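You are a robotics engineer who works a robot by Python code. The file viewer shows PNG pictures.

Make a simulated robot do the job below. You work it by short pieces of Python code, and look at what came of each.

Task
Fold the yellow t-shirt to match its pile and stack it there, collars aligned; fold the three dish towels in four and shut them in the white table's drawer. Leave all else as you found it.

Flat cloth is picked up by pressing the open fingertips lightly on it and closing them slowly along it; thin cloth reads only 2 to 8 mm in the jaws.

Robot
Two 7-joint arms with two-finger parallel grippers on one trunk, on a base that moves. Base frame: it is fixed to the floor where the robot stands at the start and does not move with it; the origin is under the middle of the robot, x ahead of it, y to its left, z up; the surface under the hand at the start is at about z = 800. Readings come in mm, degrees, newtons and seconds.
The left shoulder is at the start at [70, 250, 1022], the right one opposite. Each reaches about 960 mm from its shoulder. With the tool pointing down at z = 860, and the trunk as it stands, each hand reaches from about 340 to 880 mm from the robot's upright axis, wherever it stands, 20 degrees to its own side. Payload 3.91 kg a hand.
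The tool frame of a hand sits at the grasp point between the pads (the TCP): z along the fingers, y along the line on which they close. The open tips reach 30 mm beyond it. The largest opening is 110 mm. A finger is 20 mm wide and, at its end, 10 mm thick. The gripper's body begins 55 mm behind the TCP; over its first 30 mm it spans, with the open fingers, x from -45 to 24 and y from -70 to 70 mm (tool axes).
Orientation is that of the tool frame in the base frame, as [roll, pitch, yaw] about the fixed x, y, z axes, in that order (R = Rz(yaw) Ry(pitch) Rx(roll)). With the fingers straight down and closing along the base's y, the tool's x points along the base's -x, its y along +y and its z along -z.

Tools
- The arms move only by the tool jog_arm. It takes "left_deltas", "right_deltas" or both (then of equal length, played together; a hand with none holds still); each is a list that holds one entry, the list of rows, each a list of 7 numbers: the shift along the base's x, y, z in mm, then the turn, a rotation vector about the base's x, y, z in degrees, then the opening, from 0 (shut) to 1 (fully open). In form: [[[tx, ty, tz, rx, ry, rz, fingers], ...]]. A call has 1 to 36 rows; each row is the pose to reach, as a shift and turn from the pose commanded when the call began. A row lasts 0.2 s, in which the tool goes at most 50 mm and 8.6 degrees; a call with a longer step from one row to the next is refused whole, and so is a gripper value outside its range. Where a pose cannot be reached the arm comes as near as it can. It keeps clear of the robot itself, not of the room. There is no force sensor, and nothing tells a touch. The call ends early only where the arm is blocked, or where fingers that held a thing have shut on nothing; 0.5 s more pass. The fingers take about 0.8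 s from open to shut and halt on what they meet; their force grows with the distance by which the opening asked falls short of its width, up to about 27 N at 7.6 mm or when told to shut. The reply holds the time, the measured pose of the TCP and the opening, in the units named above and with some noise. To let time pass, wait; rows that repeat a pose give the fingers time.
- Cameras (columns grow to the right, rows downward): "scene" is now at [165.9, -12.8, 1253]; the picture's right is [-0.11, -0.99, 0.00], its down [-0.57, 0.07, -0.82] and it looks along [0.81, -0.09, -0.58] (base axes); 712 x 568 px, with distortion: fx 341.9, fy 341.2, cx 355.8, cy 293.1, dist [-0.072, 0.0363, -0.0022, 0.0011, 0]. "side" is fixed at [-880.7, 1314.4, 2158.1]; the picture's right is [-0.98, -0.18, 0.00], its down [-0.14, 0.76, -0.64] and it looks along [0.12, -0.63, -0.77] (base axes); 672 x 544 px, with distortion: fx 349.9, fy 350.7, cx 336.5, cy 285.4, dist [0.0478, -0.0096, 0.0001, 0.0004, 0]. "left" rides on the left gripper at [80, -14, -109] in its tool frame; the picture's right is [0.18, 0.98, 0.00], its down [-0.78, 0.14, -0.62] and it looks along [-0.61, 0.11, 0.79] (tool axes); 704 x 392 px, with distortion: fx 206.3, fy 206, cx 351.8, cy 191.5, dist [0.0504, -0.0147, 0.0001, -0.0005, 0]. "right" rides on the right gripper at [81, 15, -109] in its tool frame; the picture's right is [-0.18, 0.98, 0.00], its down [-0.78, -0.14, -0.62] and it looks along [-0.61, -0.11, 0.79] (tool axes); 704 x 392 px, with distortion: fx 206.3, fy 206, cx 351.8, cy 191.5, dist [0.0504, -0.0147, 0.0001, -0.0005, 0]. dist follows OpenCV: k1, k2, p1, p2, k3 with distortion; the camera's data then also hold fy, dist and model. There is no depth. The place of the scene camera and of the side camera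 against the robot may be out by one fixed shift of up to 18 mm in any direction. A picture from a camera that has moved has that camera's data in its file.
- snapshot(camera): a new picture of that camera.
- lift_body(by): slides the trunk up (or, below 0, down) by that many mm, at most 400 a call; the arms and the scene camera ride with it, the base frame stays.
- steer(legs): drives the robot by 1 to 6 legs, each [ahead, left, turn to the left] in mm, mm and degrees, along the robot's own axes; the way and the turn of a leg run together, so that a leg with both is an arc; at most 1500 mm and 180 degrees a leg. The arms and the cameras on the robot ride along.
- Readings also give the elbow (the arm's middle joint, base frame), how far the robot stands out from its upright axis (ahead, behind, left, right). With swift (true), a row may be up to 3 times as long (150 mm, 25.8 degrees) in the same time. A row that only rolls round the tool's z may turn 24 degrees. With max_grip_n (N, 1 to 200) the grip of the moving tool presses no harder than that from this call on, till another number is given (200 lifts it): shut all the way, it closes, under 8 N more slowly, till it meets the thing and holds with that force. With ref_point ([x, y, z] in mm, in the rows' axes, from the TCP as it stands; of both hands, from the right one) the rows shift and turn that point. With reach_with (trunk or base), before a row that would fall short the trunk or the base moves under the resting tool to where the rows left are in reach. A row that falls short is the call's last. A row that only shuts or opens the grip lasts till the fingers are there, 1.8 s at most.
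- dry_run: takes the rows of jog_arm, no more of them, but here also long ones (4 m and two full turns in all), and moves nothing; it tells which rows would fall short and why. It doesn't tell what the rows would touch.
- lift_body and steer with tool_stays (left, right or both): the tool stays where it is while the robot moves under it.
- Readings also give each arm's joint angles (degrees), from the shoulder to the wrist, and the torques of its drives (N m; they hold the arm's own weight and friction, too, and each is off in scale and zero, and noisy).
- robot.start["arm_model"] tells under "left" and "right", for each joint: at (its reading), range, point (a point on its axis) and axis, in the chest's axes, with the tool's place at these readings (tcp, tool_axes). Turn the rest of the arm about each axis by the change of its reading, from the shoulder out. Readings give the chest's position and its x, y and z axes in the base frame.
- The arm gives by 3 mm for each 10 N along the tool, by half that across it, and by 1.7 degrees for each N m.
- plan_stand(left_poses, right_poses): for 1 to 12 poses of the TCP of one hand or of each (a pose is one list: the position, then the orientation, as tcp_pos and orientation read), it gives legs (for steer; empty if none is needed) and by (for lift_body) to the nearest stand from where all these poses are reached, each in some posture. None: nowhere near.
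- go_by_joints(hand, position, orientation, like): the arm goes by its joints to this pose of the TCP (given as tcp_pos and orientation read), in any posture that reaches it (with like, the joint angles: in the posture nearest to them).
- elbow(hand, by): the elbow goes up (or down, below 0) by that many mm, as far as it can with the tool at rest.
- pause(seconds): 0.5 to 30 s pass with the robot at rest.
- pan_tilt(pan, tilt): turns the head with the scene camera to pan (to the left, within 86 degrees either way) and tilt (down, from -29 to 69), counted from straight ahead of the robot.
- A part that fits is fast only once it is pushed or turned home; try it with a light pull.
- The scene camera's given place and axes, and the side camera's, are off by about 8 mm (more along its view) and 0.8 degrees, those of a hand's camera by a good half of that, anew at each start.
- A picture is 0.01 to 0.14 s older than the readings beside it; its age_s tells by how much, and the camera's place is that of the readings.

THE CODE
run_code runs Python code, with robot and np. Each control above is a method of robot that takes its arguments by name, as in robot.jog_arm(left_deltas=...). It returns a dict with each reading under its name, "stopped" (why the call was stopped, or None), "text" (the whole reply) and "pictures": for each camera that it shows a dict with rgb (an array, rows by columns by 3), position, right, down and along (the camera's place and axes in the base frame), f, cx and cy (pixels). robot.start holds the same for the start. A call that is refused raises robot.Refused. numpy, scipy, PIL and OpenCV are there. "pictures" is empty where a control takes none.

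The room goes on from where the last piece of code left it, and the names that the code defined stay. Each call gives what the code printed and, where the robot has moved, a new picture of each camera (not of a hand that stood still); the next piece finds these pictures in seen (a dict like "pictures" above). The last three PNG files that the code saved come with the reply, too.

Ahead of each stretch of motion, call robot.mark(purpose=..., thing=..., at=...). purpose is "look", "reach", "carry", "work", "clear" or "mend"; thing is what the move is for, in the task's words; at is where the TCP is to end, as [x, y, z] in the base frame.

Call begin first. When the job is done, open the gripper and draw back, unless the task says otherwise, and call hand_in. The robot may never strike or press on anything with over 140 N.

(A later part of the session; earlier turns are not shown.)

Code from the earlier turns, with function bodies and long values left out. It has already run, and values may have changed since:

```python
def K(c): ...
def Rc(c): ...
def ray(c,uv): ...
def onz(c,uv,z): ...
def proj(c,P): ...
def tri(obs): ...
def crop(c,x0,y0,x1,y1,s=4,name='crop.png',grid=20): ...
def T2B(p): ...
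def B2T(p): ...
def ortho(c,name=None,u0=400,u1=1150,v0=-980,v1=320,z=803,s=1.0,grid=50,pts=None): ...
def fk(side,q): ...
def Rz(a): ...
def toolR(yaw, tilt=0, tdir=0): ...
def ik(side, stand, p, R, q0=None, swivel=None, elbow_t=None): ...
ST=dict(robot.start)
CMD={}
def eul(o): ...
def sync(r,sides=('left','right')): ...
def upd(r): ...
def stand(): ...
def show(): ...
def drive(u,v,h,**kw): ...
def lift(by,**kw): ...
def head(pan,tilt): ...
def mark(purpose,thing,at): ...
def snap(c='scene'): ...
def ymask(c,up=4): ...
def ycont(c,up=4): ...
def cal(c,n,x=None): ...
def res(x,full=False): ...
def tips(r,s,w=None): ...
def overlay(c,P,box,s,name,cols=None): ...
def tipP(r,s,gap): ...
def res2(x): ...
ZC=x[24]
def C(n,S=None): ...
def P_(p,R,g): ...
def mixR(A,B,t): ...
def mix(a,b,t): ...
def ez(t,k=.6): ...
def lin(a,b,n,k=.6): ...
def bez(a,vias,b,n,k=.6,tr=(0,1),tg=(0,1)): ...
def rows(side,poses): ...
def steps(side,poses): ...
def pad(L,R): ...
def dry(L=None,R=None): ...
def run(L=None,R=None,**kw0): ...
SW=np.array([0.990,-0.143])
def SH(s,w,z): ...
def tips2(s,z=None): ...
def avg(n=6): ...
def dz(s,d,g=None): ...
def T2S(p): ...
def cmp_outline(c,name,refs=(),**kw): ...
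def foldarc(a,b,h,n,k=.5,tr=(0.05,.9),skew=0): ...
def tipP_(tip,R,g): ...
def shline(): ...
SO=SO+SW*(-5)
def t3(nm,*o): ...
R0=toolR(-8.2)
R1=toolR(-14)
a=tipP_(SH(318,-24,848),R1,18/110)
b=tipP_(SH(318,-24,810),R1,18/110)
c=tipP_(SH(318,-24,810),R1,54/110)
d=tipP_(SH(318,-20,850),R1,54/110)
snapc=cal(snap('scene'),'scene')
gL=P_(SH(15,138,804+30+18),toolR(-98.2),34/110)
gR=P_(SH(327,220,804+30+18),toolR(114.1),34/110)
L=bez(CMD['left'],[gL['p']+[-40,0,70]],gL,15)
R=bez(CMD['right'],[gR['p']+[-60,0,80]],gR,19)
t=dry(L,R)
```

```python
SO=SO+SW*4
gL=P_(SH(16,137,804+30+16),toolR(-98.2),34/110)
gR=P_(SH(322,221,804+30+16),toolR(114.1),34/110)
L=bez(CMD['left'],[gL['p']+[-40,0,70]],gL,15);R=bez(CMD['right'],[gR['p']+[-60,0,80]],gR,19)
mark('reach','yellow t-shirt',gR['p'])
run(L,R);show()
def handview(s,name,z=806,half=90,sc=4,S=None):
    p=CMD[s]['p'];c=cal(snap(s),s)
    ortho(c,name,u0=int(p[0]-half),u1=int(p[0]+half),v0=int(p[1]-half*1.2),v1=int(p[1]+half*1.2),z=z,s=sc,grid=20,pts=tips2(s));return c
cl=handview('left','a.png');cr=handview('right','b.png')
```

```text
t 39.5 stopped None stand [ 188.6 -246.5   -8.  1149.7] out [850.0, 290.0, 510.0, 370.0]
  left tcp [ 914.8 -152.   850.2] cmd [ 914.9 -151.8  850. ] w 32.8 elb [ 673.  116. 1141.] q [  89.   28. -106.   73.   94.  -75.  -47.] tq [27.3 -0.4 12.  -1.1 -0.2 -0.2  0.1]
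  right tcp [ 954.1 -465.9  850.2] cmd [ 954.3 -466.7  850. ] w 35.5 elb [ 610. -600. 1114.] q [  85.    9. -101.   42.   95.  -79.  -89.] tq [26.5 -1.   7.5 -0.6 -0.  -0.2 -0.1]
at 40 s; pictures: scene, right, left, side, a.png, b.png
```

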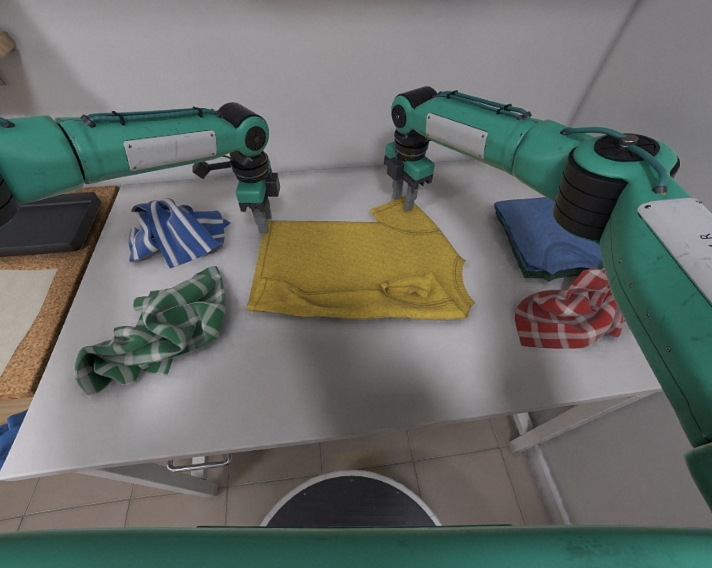

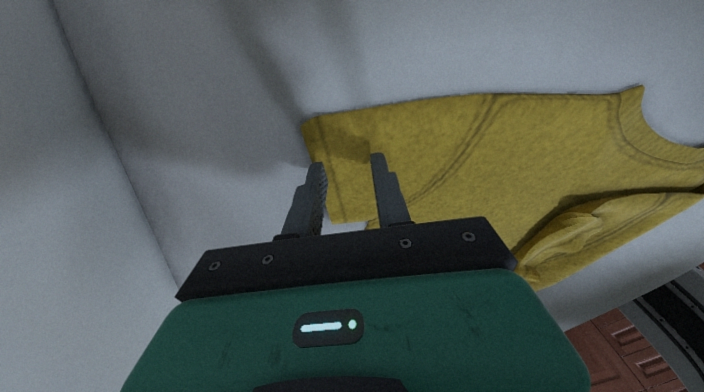

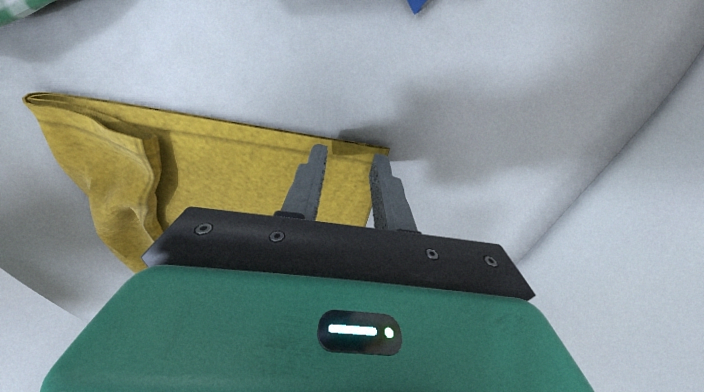

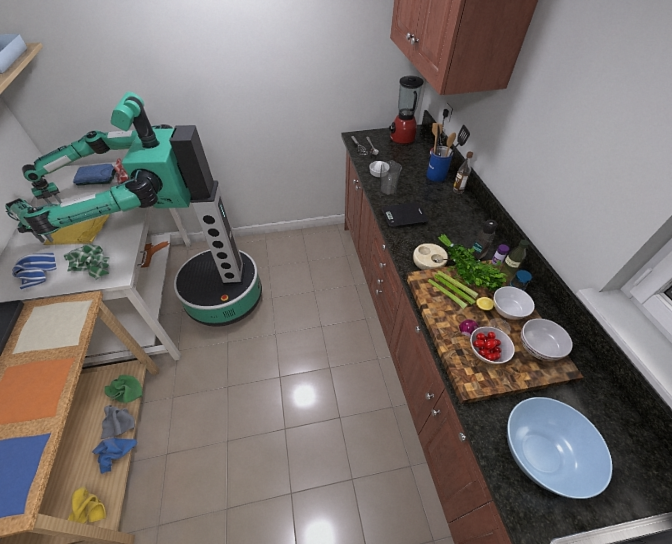

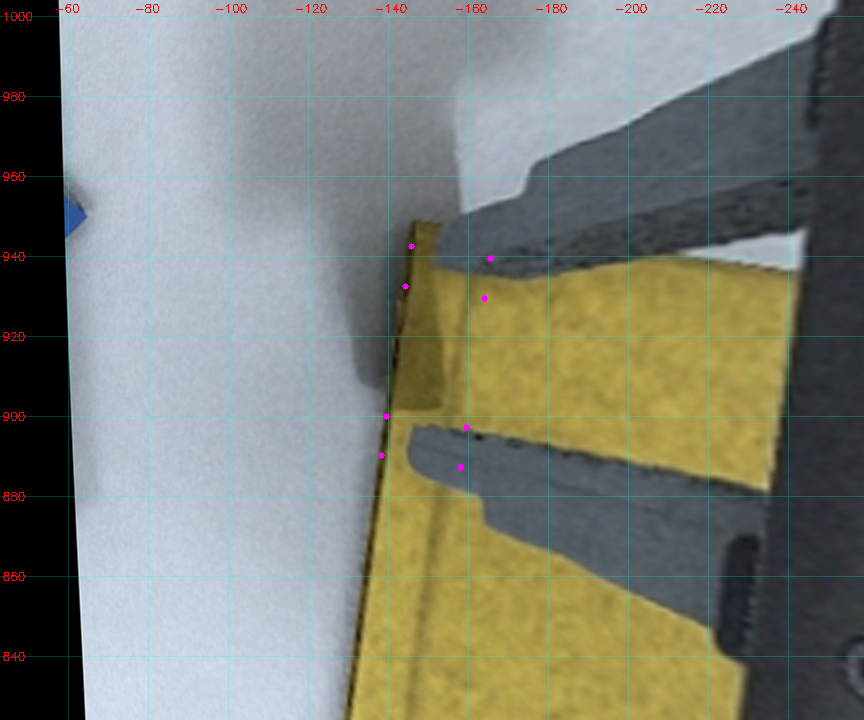

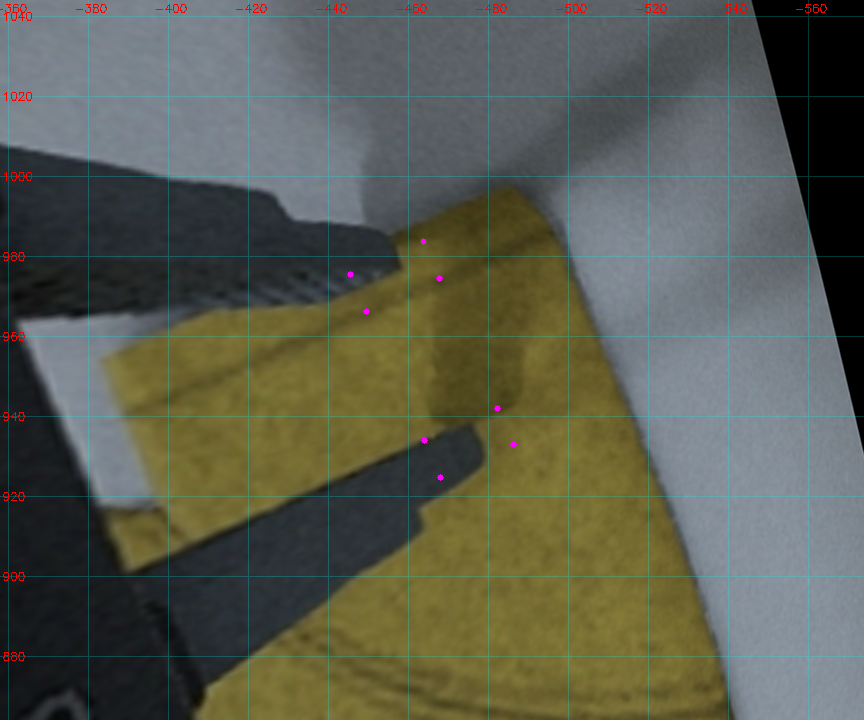

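```python
def pinch_rows(a,shift,n=7):
    # close from a; shift: unit vector (T frame) toward the finger that stays still, or None
    w=a['g']*110;d=np.zeros(3) if shift is None else np.array(shift,float)*(w-5)/2
    b=P_(a['p']+d,a['R'],0);return lin(a,b,n,0)+[b]
aL=P_(np.r_[gL['p'][:2]+[5,-3],831.5],gL['R'],gL['g']);aR=P_(np.r_[gR['p'][:2]+[3,1],832],gR['R'],gR['g'])
run(lin(CMD['left'],aL,3),lin(CMD['right'],aR,3));show()
okL=B2T(ST['left_tcp_pos'])[2]-831.5;okR=B2T(ST['right_tcp_pos'])[2]-832
print(okL,okR)
if okL>1.3 and okR>1.3:
    run(pinch_rows(aL,[-.99,.143,0]),pinch_rows(aR,[-.913,-.409,0]));show()
    crop(snap('left'),250,90,450,230,4,'a.png');crop(snap('right'),250,90,450,230,4,'b.png')
```

```text
t 40.7 stopped None stand [ 188.6 -246.5   -8.  1150.7] out [850.0, 290.0, 500.0, 360.0]
  left tcp [ 918.9 -154.5  832.7] cmd [ 919.9 -154.8  831.5] w 32.8 elb [ 675.  108. 1131.] q [  88.   27. -106.   70.   94.  -73.  -48.] tq [27.  -0.7 11.3 -1.4 -0.2 -0.2  0. ]
  right tcp [ 956.9 -465.   836.3] cmd [ 957.3 -465.7  832. ] w 32.4 elb [ 613. -589. 1108.] q [  84.    8. -102.   39.   97.  -77.  -91.] tq [21.9 -1.   5.5 -0.7 -0.  -0.2 -0.1]
1.2000000000000455 4.2999999999999545
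at 41 s; pictures: scene, right, left, side
```

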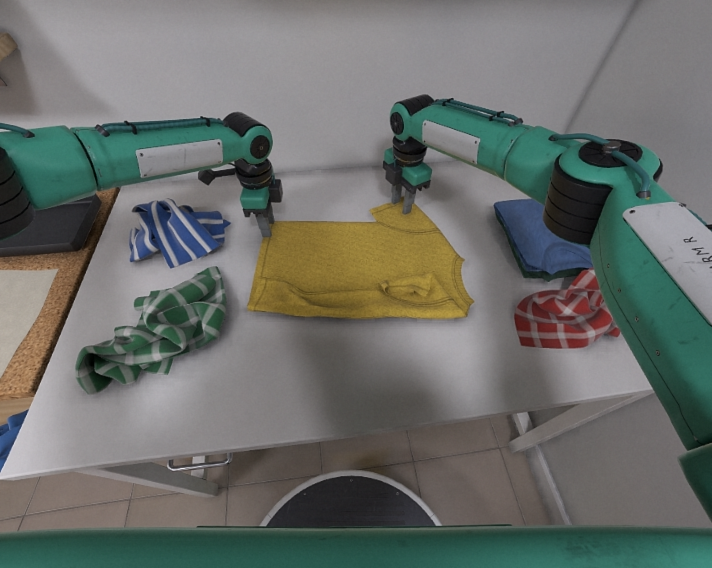

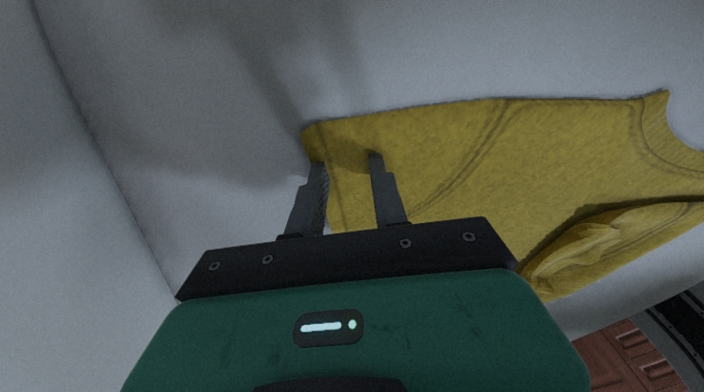

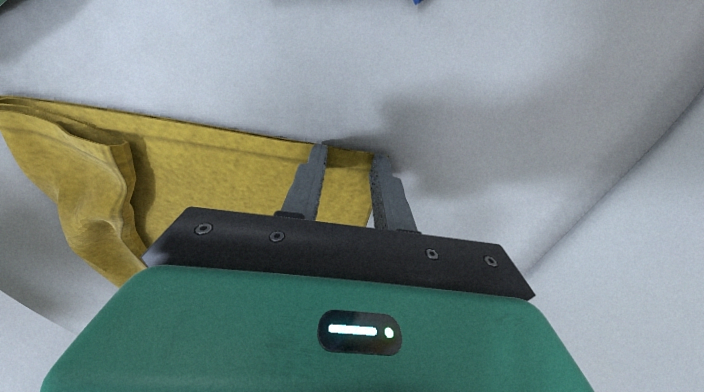

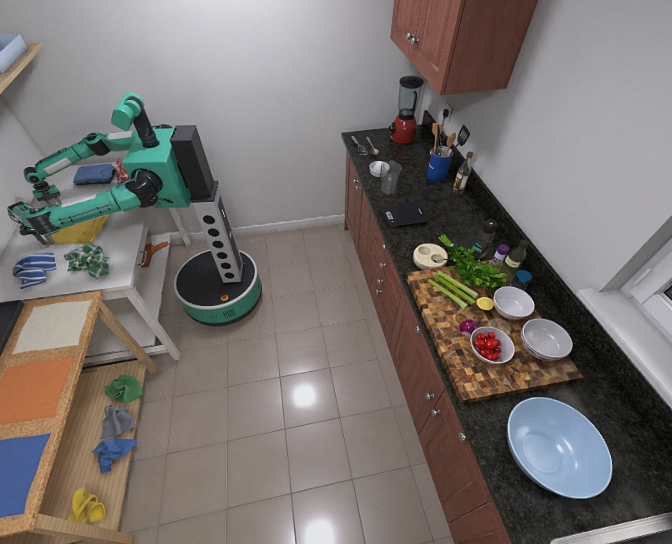

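```python
aL=dz('left',-2.2);aR=dz('right',1.2)
run([aL]+pinch_rows(aL,[-.99,.143,0]),[aR]+pinch_rows(aR,[-.913,-.409,0]));show()
crop(snap('left'),250,90,450,230,4,'a.png');crop(snap('right'),250,90,450,230,4,'b.png')
```

```text
t 42.9 stopped None stand [ 188.6 -246.5   -8.  1151.1] out [840.0, 290.0, 510.0, 390.0]
  left tcp [ 905.2 -152.6  832.6] cmd [ 905.5 -152.7  829.3] w 4.3 elb [ 672.  118. 1136.] q [  88.   28. -107.   74.   93.  -72.  -45.] tq [22.9  0.2  9.8 -0.4 -0.2 -0.4  0.1]
  right tcp [ 943.9 -471.6  836.6] cmd [ 944.  -471.7  833.2] w 4.7 elb [ 607. -613. 1112.] q [  85.   11. -102.   45.   96.  -77.  -88.] tq [23.3 -1.7  6.8 -0.8  0.1 -0.5 -0.2]
at 43 s; pictures: scene, right, left, side, a.png, b.png
```

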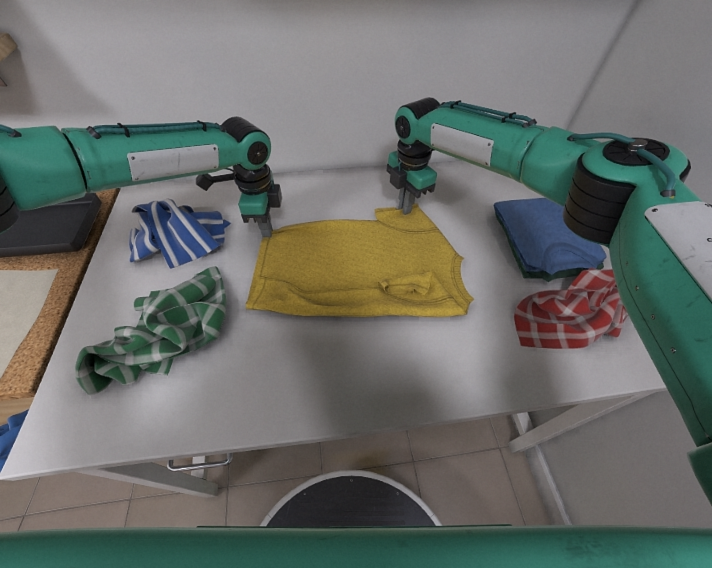

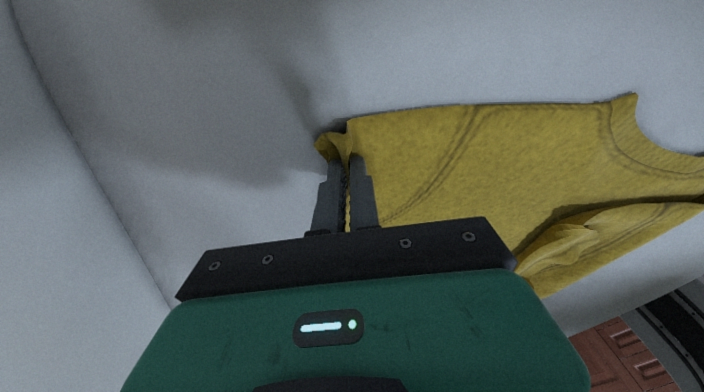

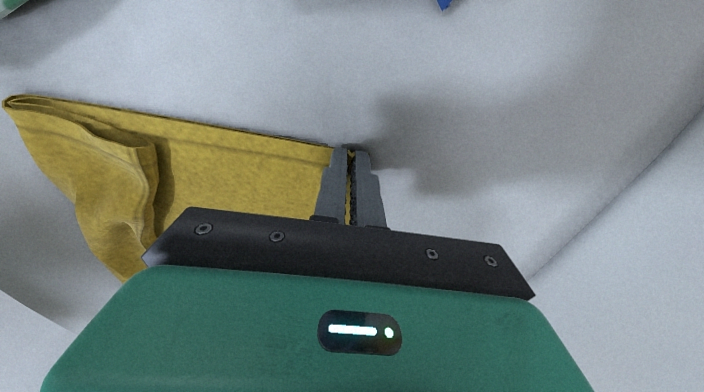

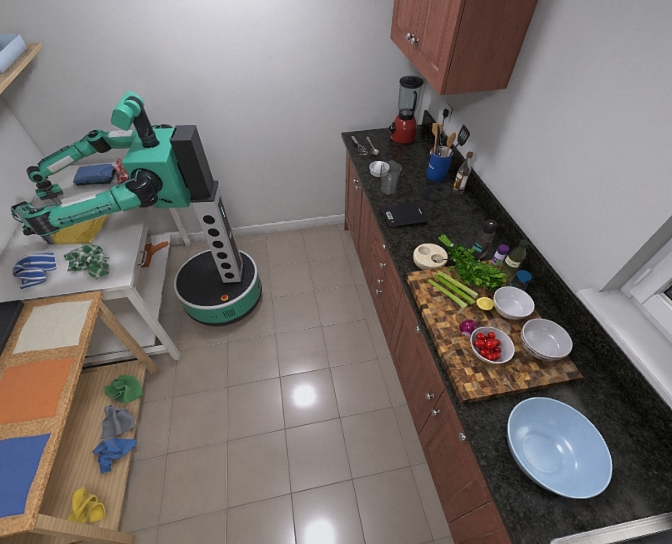

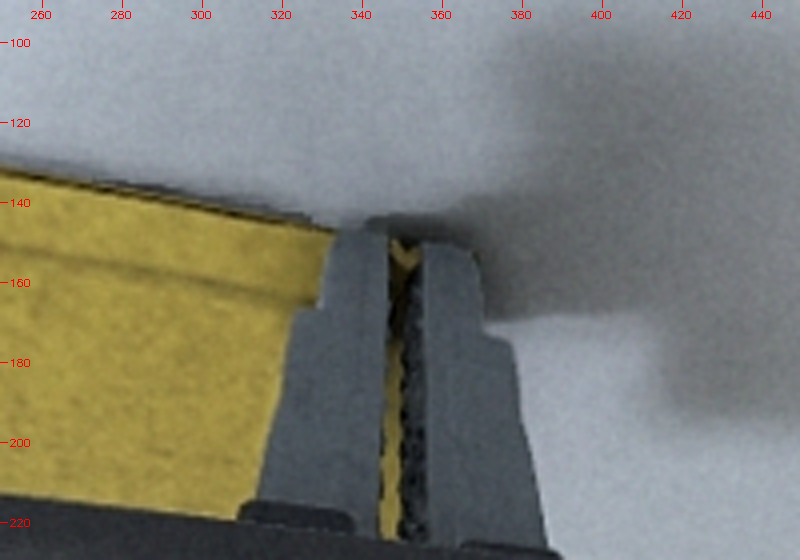

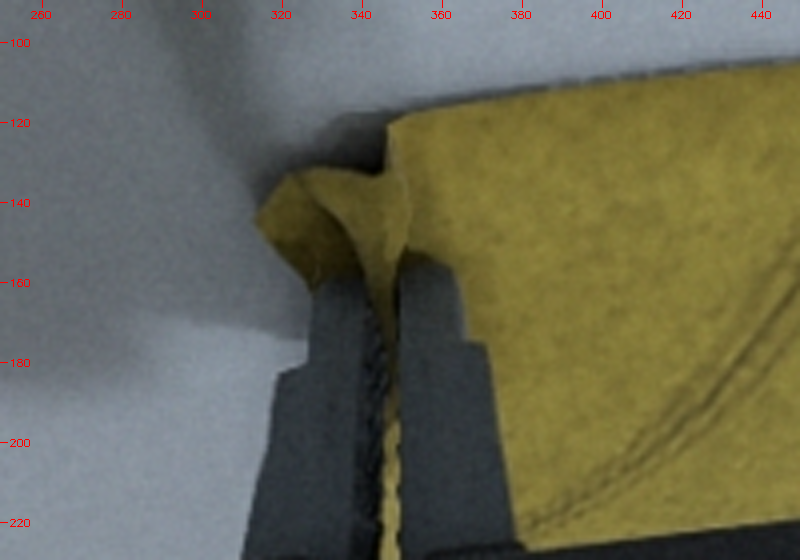

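```python
sc=C('scene')
def corner_fit(c,uv,win=5):
    return uv
crop(sc,430,235,500,325,10,'c.png',grid=10)
cc=ycont(sc);Pw=T2S(B2T(onz(sc,cc,806)))
m1=(Pw[:,0]>425)&(Pw[:,1]>20);m2=(Pw[:,0]>425)&(Pw[:,1]<-20)
p1=Pw[m1][np.argmax(Pw[m1][:,0])];p2=Pw[m2][np.argmax(Pw[m2][:,0])];print(p1,p2)
def edge_profile(c,z=810,ss=range(10,440,40)):
    P=T2S(B2T(onz(c,ycont(c),z)))
    for s in ss:
        m=np.abs(P[:,0]-s)<3
        if m.any(): print(s,P[m,1].min().round(0),P[m,1].max().round(0),end=' | ')
    print()
edge_profile(sc)
```

```text
[439.5  60.1] [441.1 -46.3]
10 -76.0 112.0 | 50 -80.0 146.0 | 90 -88.0 158.0 | 130 -90.0 167.0 | 170 -90.0 170.0 | 210 -91.0 169.0 | 250 -89.0 168.0 | 290 -87.0 213.0 | 330 -89.0 194.0 | 370 -90.0 204.0 | 410 -86.0 120.0 |
at 43 s; pictures: c.png
```

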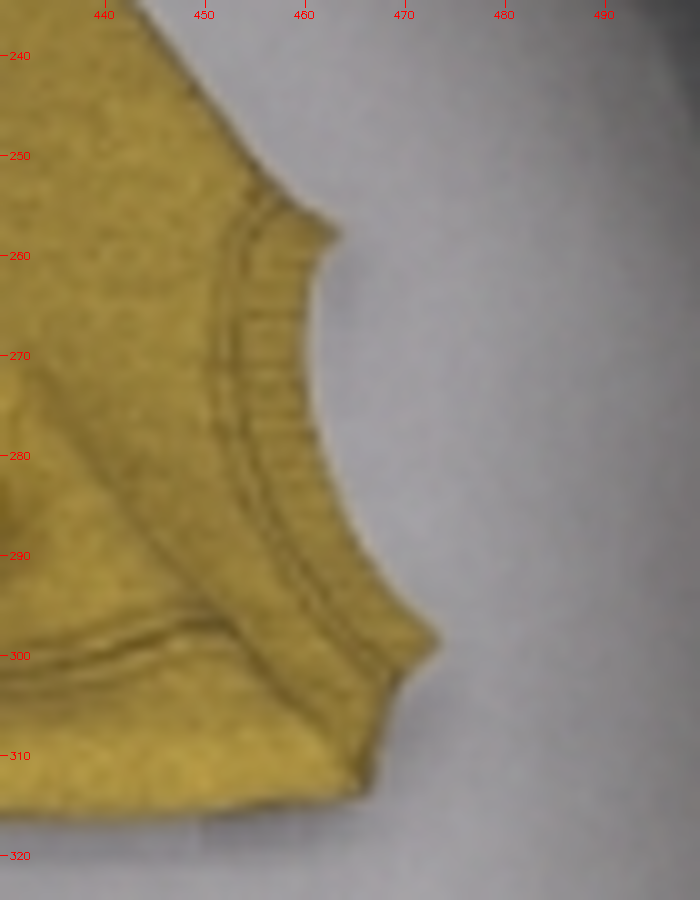

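```python
eL=tipP_(SH(19,70,804+24),toolR(-98.2,22,-8.2),0);eR=tipP_(SH(330,18,804+42),toolR(58,24,-30),0)
FL=foldarc(CMD['left'],eL,20,16);FR=foldarc(CMD['right'],eR,58,16)
mark('work','yellow t-shirt',eR['p'])
t=dry(FL,FR)
if 'every row' in t:
    run(FL,FR);show()
    snapc=cal(snap('scene'),'scene');edge_profile(snapc)
    crop(snapc,220,180,500,350,4,'b.png')
```

```text
left rows 16 maxstep [9.2 1.6]
right rows 16 maxstep [25.7  4.5]
every row is in reach
t 46.6 stopped None stand [ 188.6 -246.5   -8.  1149.7] out [660.0, 290.0, 580.0, 510.0]
  left tcp [ 835.7 -143.6  856.1] cmd [ 837.  -143.6  855.8] w 3.9 elb [ 640.  193. 1162.] q [  94.   40. -112.  105.   65.  -62.  -16.] tq [23.  -0.9 12.4 -0.2 -0.4 -0.2  0. ]
  right tcp [ 740.2 -439.8  874.1] cmd [ 741.6 -439.5  873.4] w 4.7 elb [ 552. -729. 1175.] q [  95.   30. -112.  112.   63.  -78.   22.] tq [19.3 -2.4 10.6  1.2 -0.4 -0.5 -0.1]
10 -78.0 94.0 | 50 -82.0 101.0 | 90 -89.0 102.0 | 130 -91.0 103.0 | 170 -91.0 105.0 | 210 -91.0 103.0 | 250 -90.0 103.0 | 290 -88.0 100.0 | 330 -89.0 7.0 | 370 -90.0 77.0 | 410 -86.0 82.0 |
at 47 s; pictures: scene, right, left, side, b.png
```

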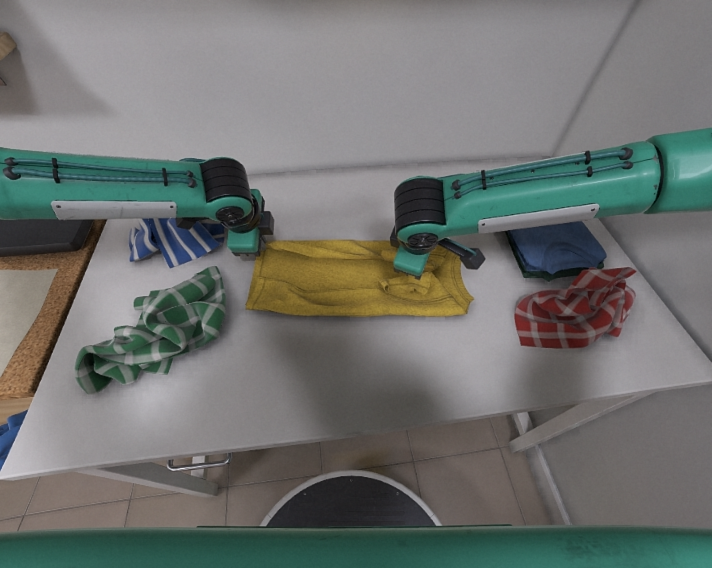

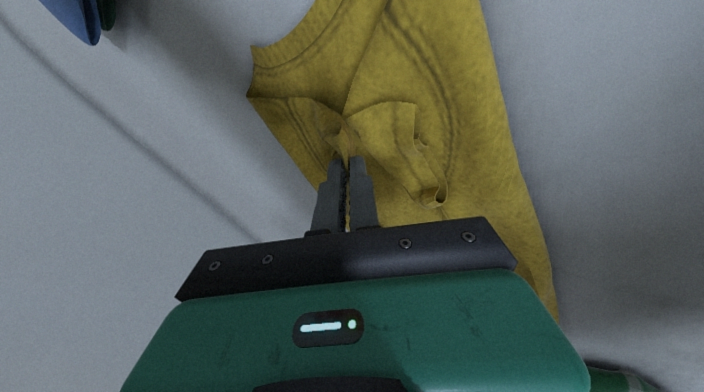

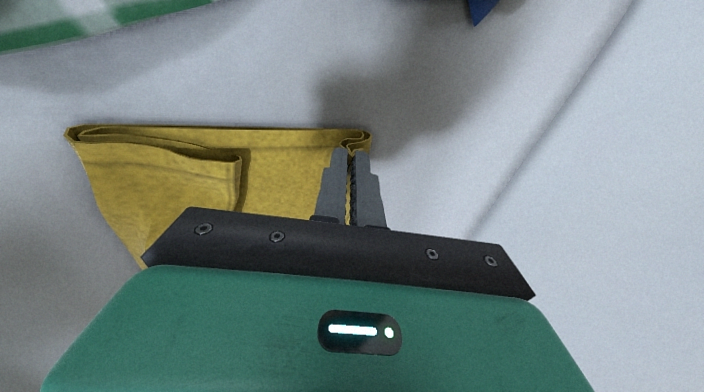

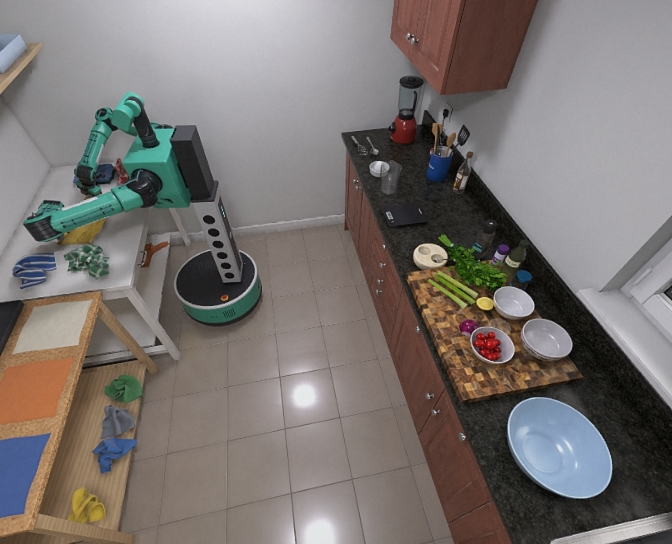

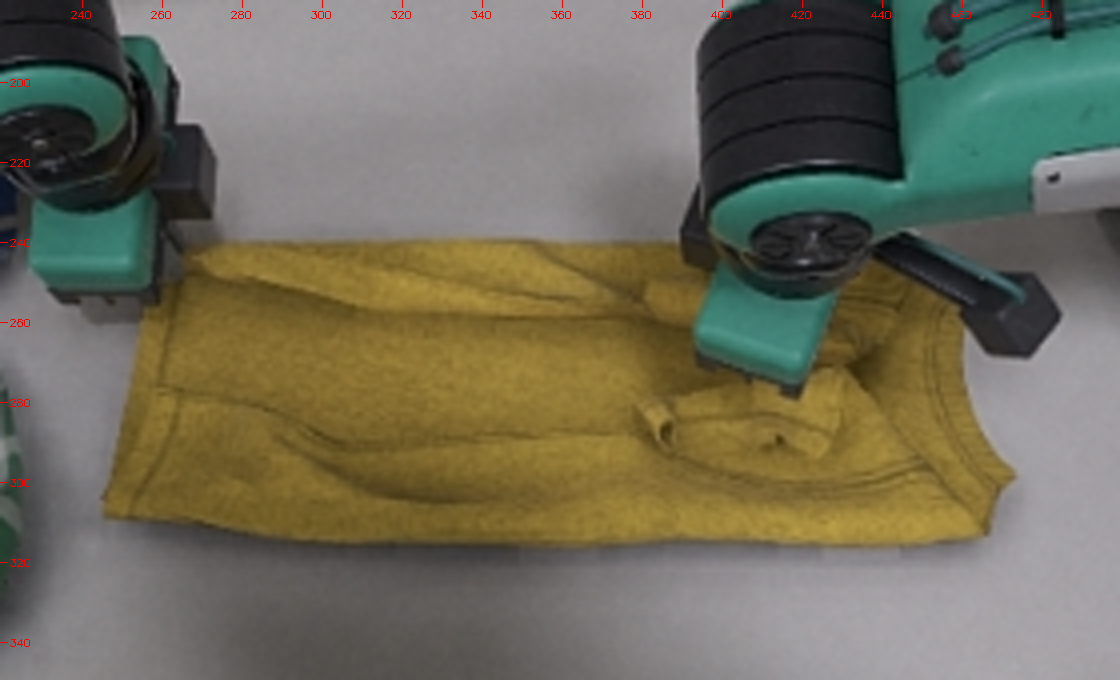

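```python
def shl(ws=(-90,0,90)): return np.array([SH(s,w,0) for s in range(0,451,25) for w in ws])
ortho(C('right'),'a.png',u0=600,u1=900,v0=-620,v1=-200,z=811,s=2.6,pts=shl())
ortho(C('left'),'b.png',u0=650,u1=950,v0=-350,v1=-50,z=811,s=2.6,pts=shl())
crop(seen['left'],280,100,420,200,8,'c.png',grid=10)
```

```text
at 47 s; pictures: a.png, b.png, c.png
```

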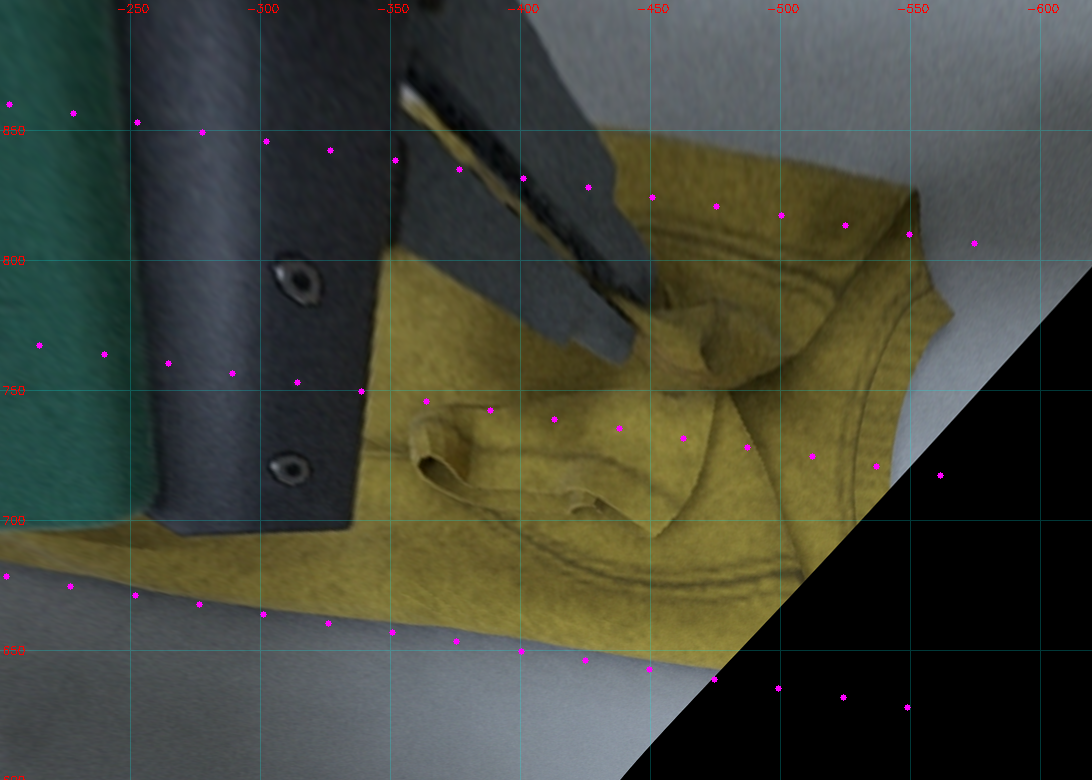

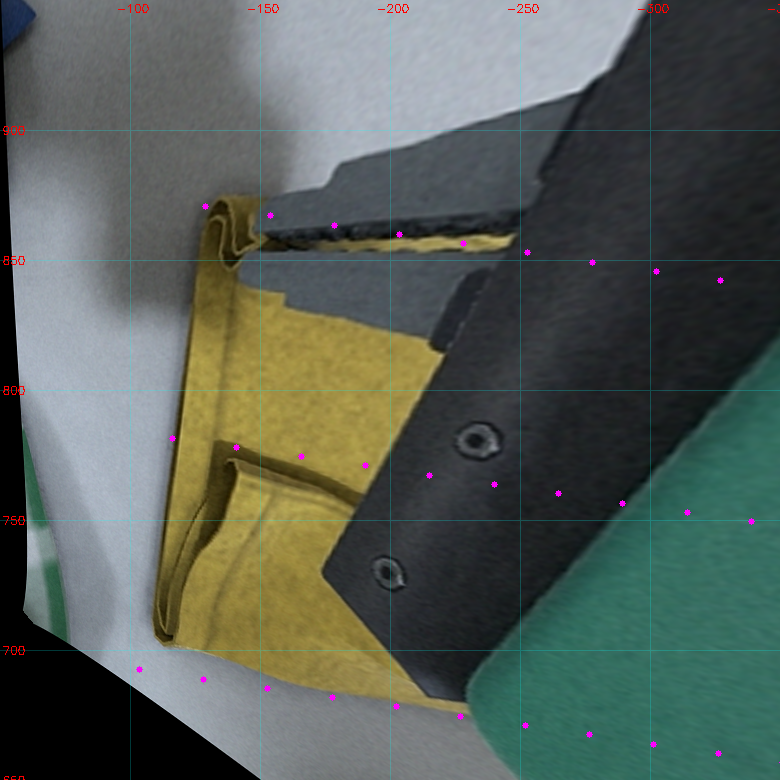

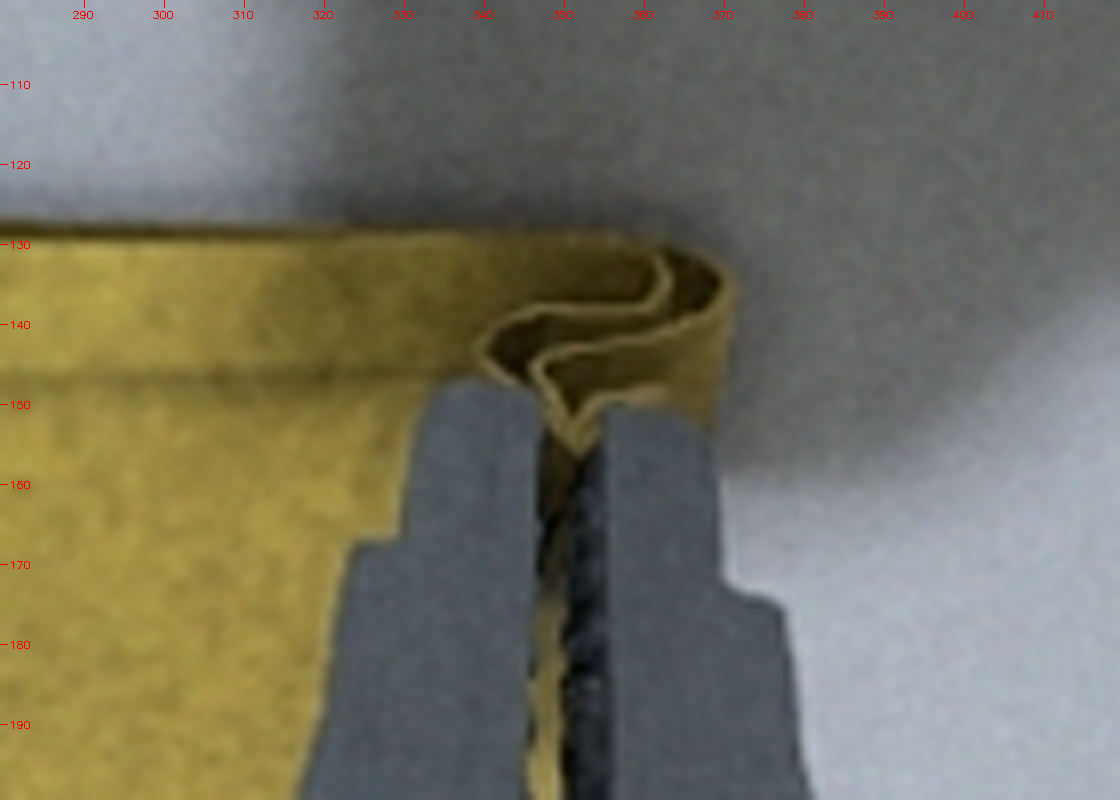

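```python
def fing(pt,R,g,lead):
    # pose such that the inner tip edge of the trailing finger is at pt; lead = direction of travel
    y=R[:,1]*np.sign(R[:,1]@np.array(lead,float))
    return P_(np.array(pt,float)+y*g*55-30*R[:,2],R,g)
ld=np.r_[-SW,0]
eL=tipP_(SH(19,61,804+24),toolR(-98.2,24,-8.2),0);eR=tipP_(SH(328,-12,804+36),toolR(62,28,-26),0)
fL=fing(SH(19,88,826),toolR(-98.2,8,171.8),42/110,ld)
fR=fing(SH(334,14,840),toolR(66,4,156),42/110,ld)
L=lin(CMD['left'],eL,4)+lin(eL,fL,5,0);R=lin(CMD['right'],eR,4)+lin(eR,fR,5,0)
t=dry(L,R)
if 'every row' in t:
    run(L,R);show()
    snapc=cal(snap('scene'),'scene');edge_profile(snapc)
    crop(snap('left'),250,90,450,230,5,'a.png');crop(snap('right'),230,40,480,230,4,'b.png')
```

```text
left rows 9 maxstep [4.6 6.4]
right rows 9 maxstep [10.1  6.4]
every row is in reach
t 49.4 stopped None stand [ 188.6 -246.5   -8.  1154.7] out [730.0, 290.0, 530.0, 530.0]
  left tcp [ 848.5 -145.6  859.7] cmd [ 849.5 -145.4  858.6] w 41.7 elb [ 665.  140. 1159.] q [  92.   32. -108.   83.  100.  -78.  -42.] tq [26.1 -0.3 11.9 -0.8 -0.2 -0.2  0.1]
  right tcp [ 728.5 -440.8  872.6] cmd [ 730.4 -441.3  871.4] w 42.5 elb [ 541. -745. 1163.] q [  92.   33. -106.  101.   93.  -75.   -7.] tq [21.6 -2.2 12.   0.2  0.3 -0.3 -0.2]
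10 -78.0 96.0 | 50 -81.0 96.0 | 90 -89.0 96.0 | 130 -91.0 97.0 | 170 -91.0 96.0 | 210 -92.0 94.0 | 250 -89.0 93.0 | 290 -87.0 93.0 | 330 -89.0 51.0 | 370 -90.0 40.0 | 410 -86.0 92.0 |
at 49 s; pictures: scene, right, left, side, a.png, b.png
```

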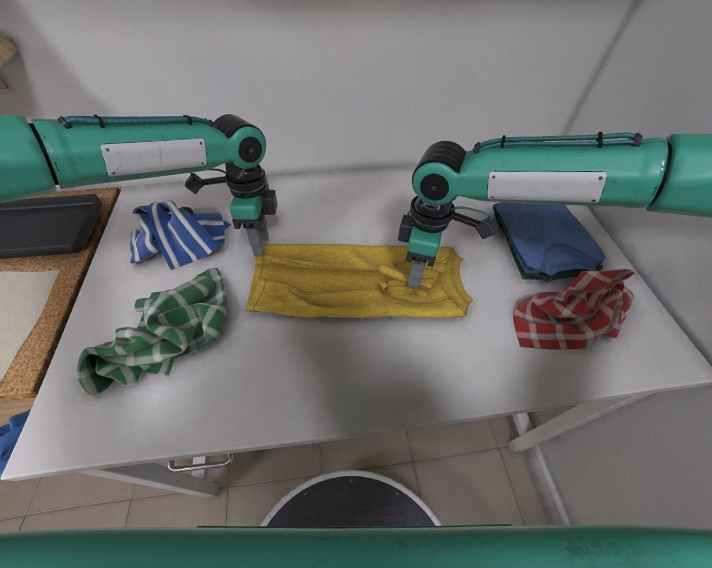

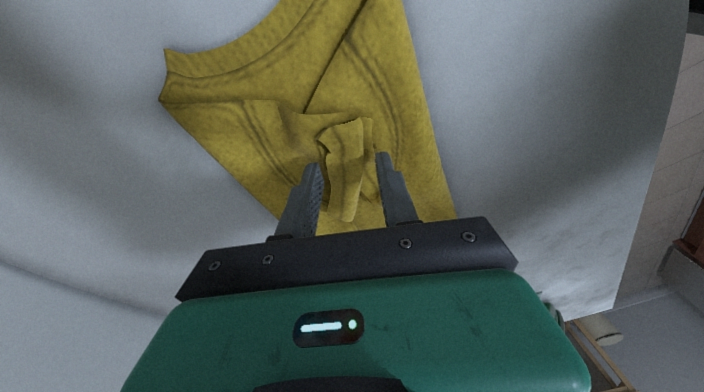

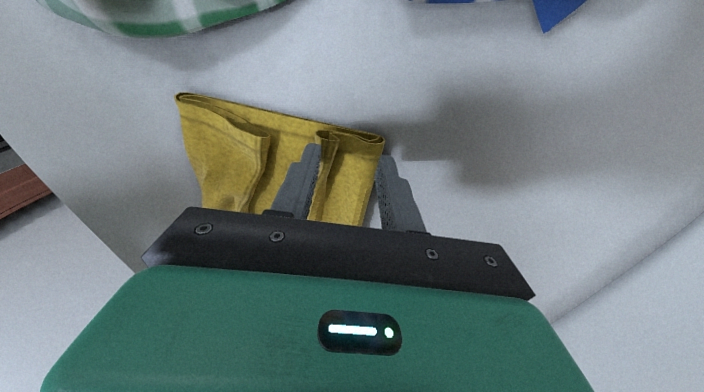

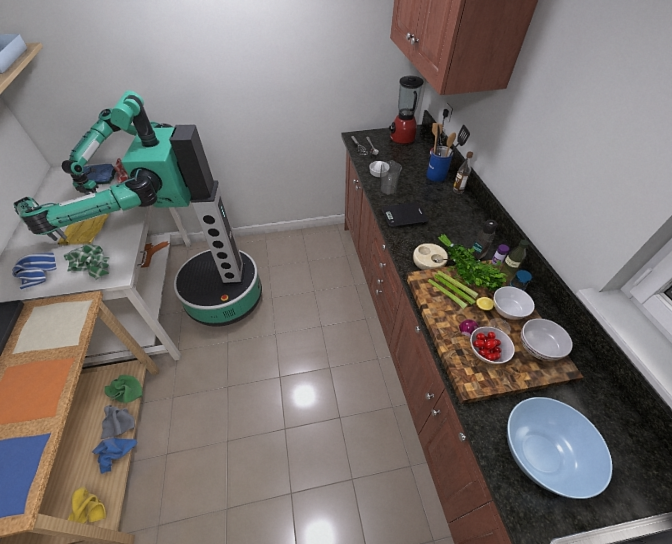

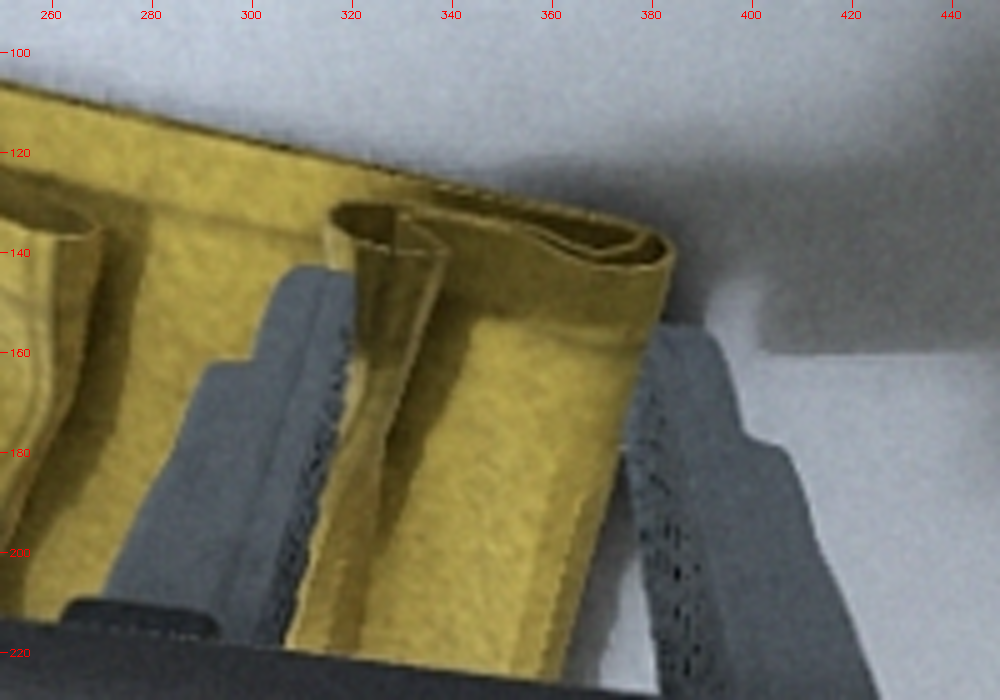

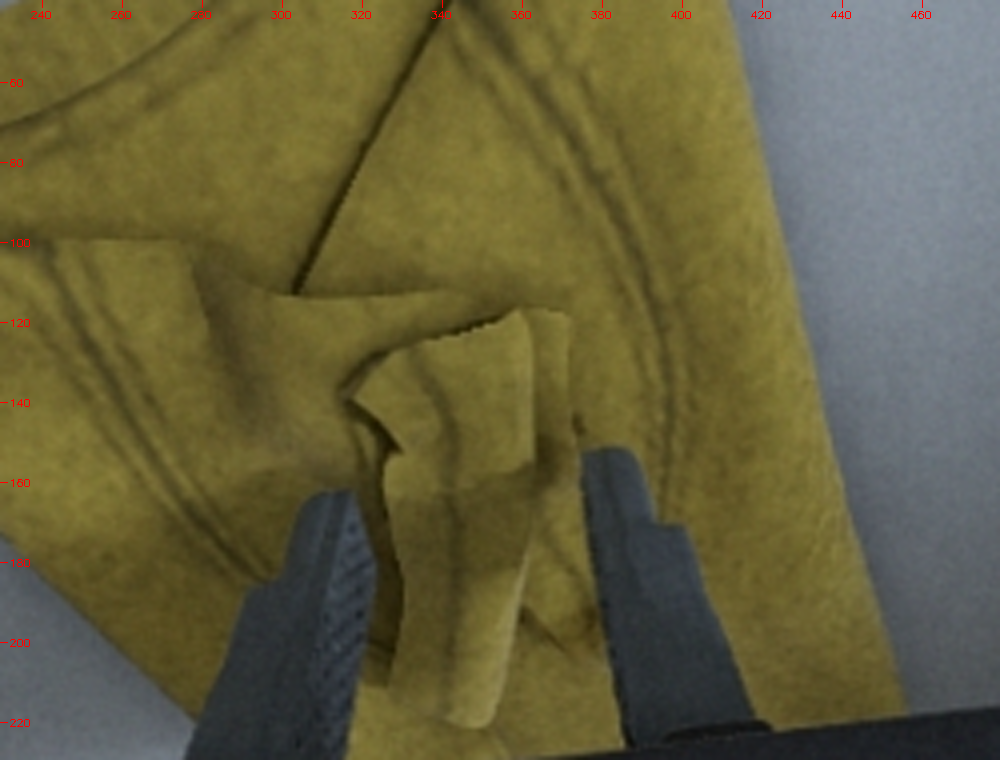

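```python
crop(seen['scene'],365,235,480,325,10,'a.png',grid=10)
```

```text
at 49 s; pictures: a.png
```

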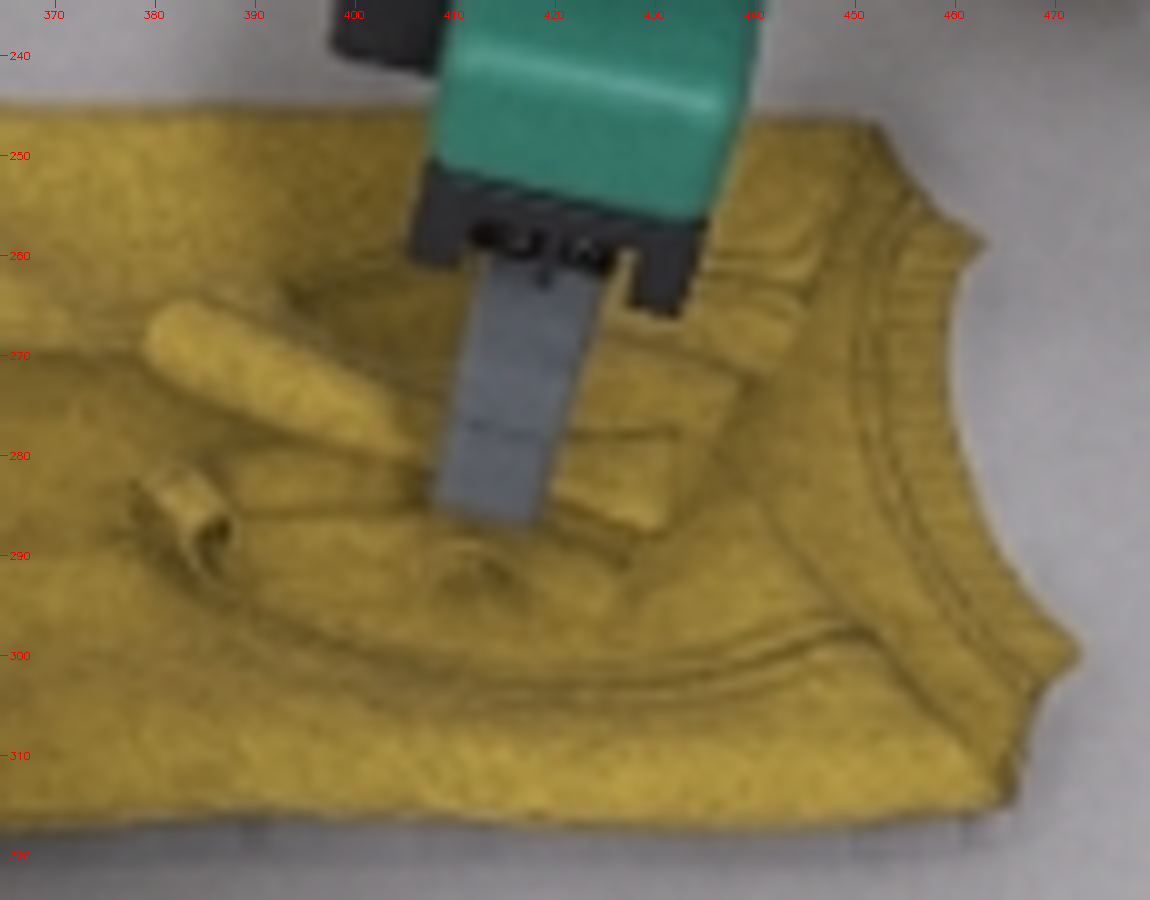

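```python
t3('tail corner',('scene',(439,272.5)),('right',(315.5,139.5)))
t3('apex',('scene',(430.5,288)),('right',(360,116.5)))
t3('low end',('scene',(379,268)),('right',(351,220)))
t3('shoulder far',('scene',(452.5,247)),('right',(159,99)))
t3('collar far',('scene',(463.5,259)),('right',(165,47)))
print(T2S(CMD['right']['p']))
```

```text
tail corner sw [367.6  -5.2] T [ 723.8 -479.4  848.4] [3.4 9.9]
apex sw [355.7 -32.9] T [ 698.1 -463.6  826. ] [0.  0.1]
low end sw [257.3  21.5] T [ 766.  -374.   822.8] [1.2 2.1]
shoulder far sw [432.  112.5] T [ 831.  -559.9  787.7] [0.5 1.4]
collar far sw [455.   82.4] T [ 798.  -578.4  779.1] [0.2 0.6]
[[329.1  -4.1]]
at 49 s; pictures: none, as the robot has not moved
```

```python
Rl=toolR(-98.2,14,171.8);Rr=toolR(70,10,160);g=42/110
w1=fing(SH(19,76,817),Rl,g,ld);w2=fing(SH(19,52,816),Rl,g,ld);w3=fing(SH(19,20,811),Rl,g,ld);w4=fing(SH(19,8,850),Rl,g,ld)
L=lin(CMD['left'],w1,3,0)+lin(w1,w2,3,0)+lin(w2,w3,4,0)+lin(w3,w4,3,0)
w1=fing(SH(336,18,823),Rr,g,ld);w2=fing(SH(328,-20,825),Rr,g,ld);w3=fing(SH(322,-52,820),Rr,g,ld);w4=fing(SH(322,-58,870),Rr,g,ld)
R=lin(CMD['right'],w1,3,0)+lin(w1,w2,3,0)+lin(w2,w3,4,0)+lin(w3,w4,3,0)
run(L,R);show()
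snapc=cal(snap('scene'),'scene');edge_profile(snapc)
crop(snap('left'),200,60,450,230,4,'a.png');crop(snap('right'),200,40,480,230,4,'b.png');crop(snapc,220,200,500,350,4,'c.png')
```

```text
t 52.6 stopped None stand [ 188.6 -246.5   -8.  1155.9] out [670.0, 290.0, 560.0, 540.0]
  left tcp [ 773.1 -134.3  884.7] cmd [ 773.7 -134.4  884.2] w 41.7 elb [ 648.  176. 1173.] q [  94.   38. -108.   96.  103.  -82.  -35.] tq [23.3 -1.  12.4 -0.8  0.1 -0.4  0. ]
  right tcp [ 663.2 -422.   904.1] cmd [ 663.5 -421.6  903.2] w 42.5 elb [ 531. -757. 1175.] q [  94.   35. -105.  110.   99.  -78.   -5.] tq [19.1 -3.2 11.   0.4  0.5 -0.3 -0.2]
10 -78.0 92.0 | 50 -82.0 92.0 | 90 -89.0 91.0 | 130 -91.0 90.0 | 170 -91.0 88.0 | 210 -91.0 83.0 | 250 -90.0 81.0 | 290 -88.0 81.0 | 330 -90.0 57.0 | 370 -90.0 10.0 | 410 -87.0 75.0 |
at 53 s; pictures: scene, right, left, side, a.png, b.png, c.png
```

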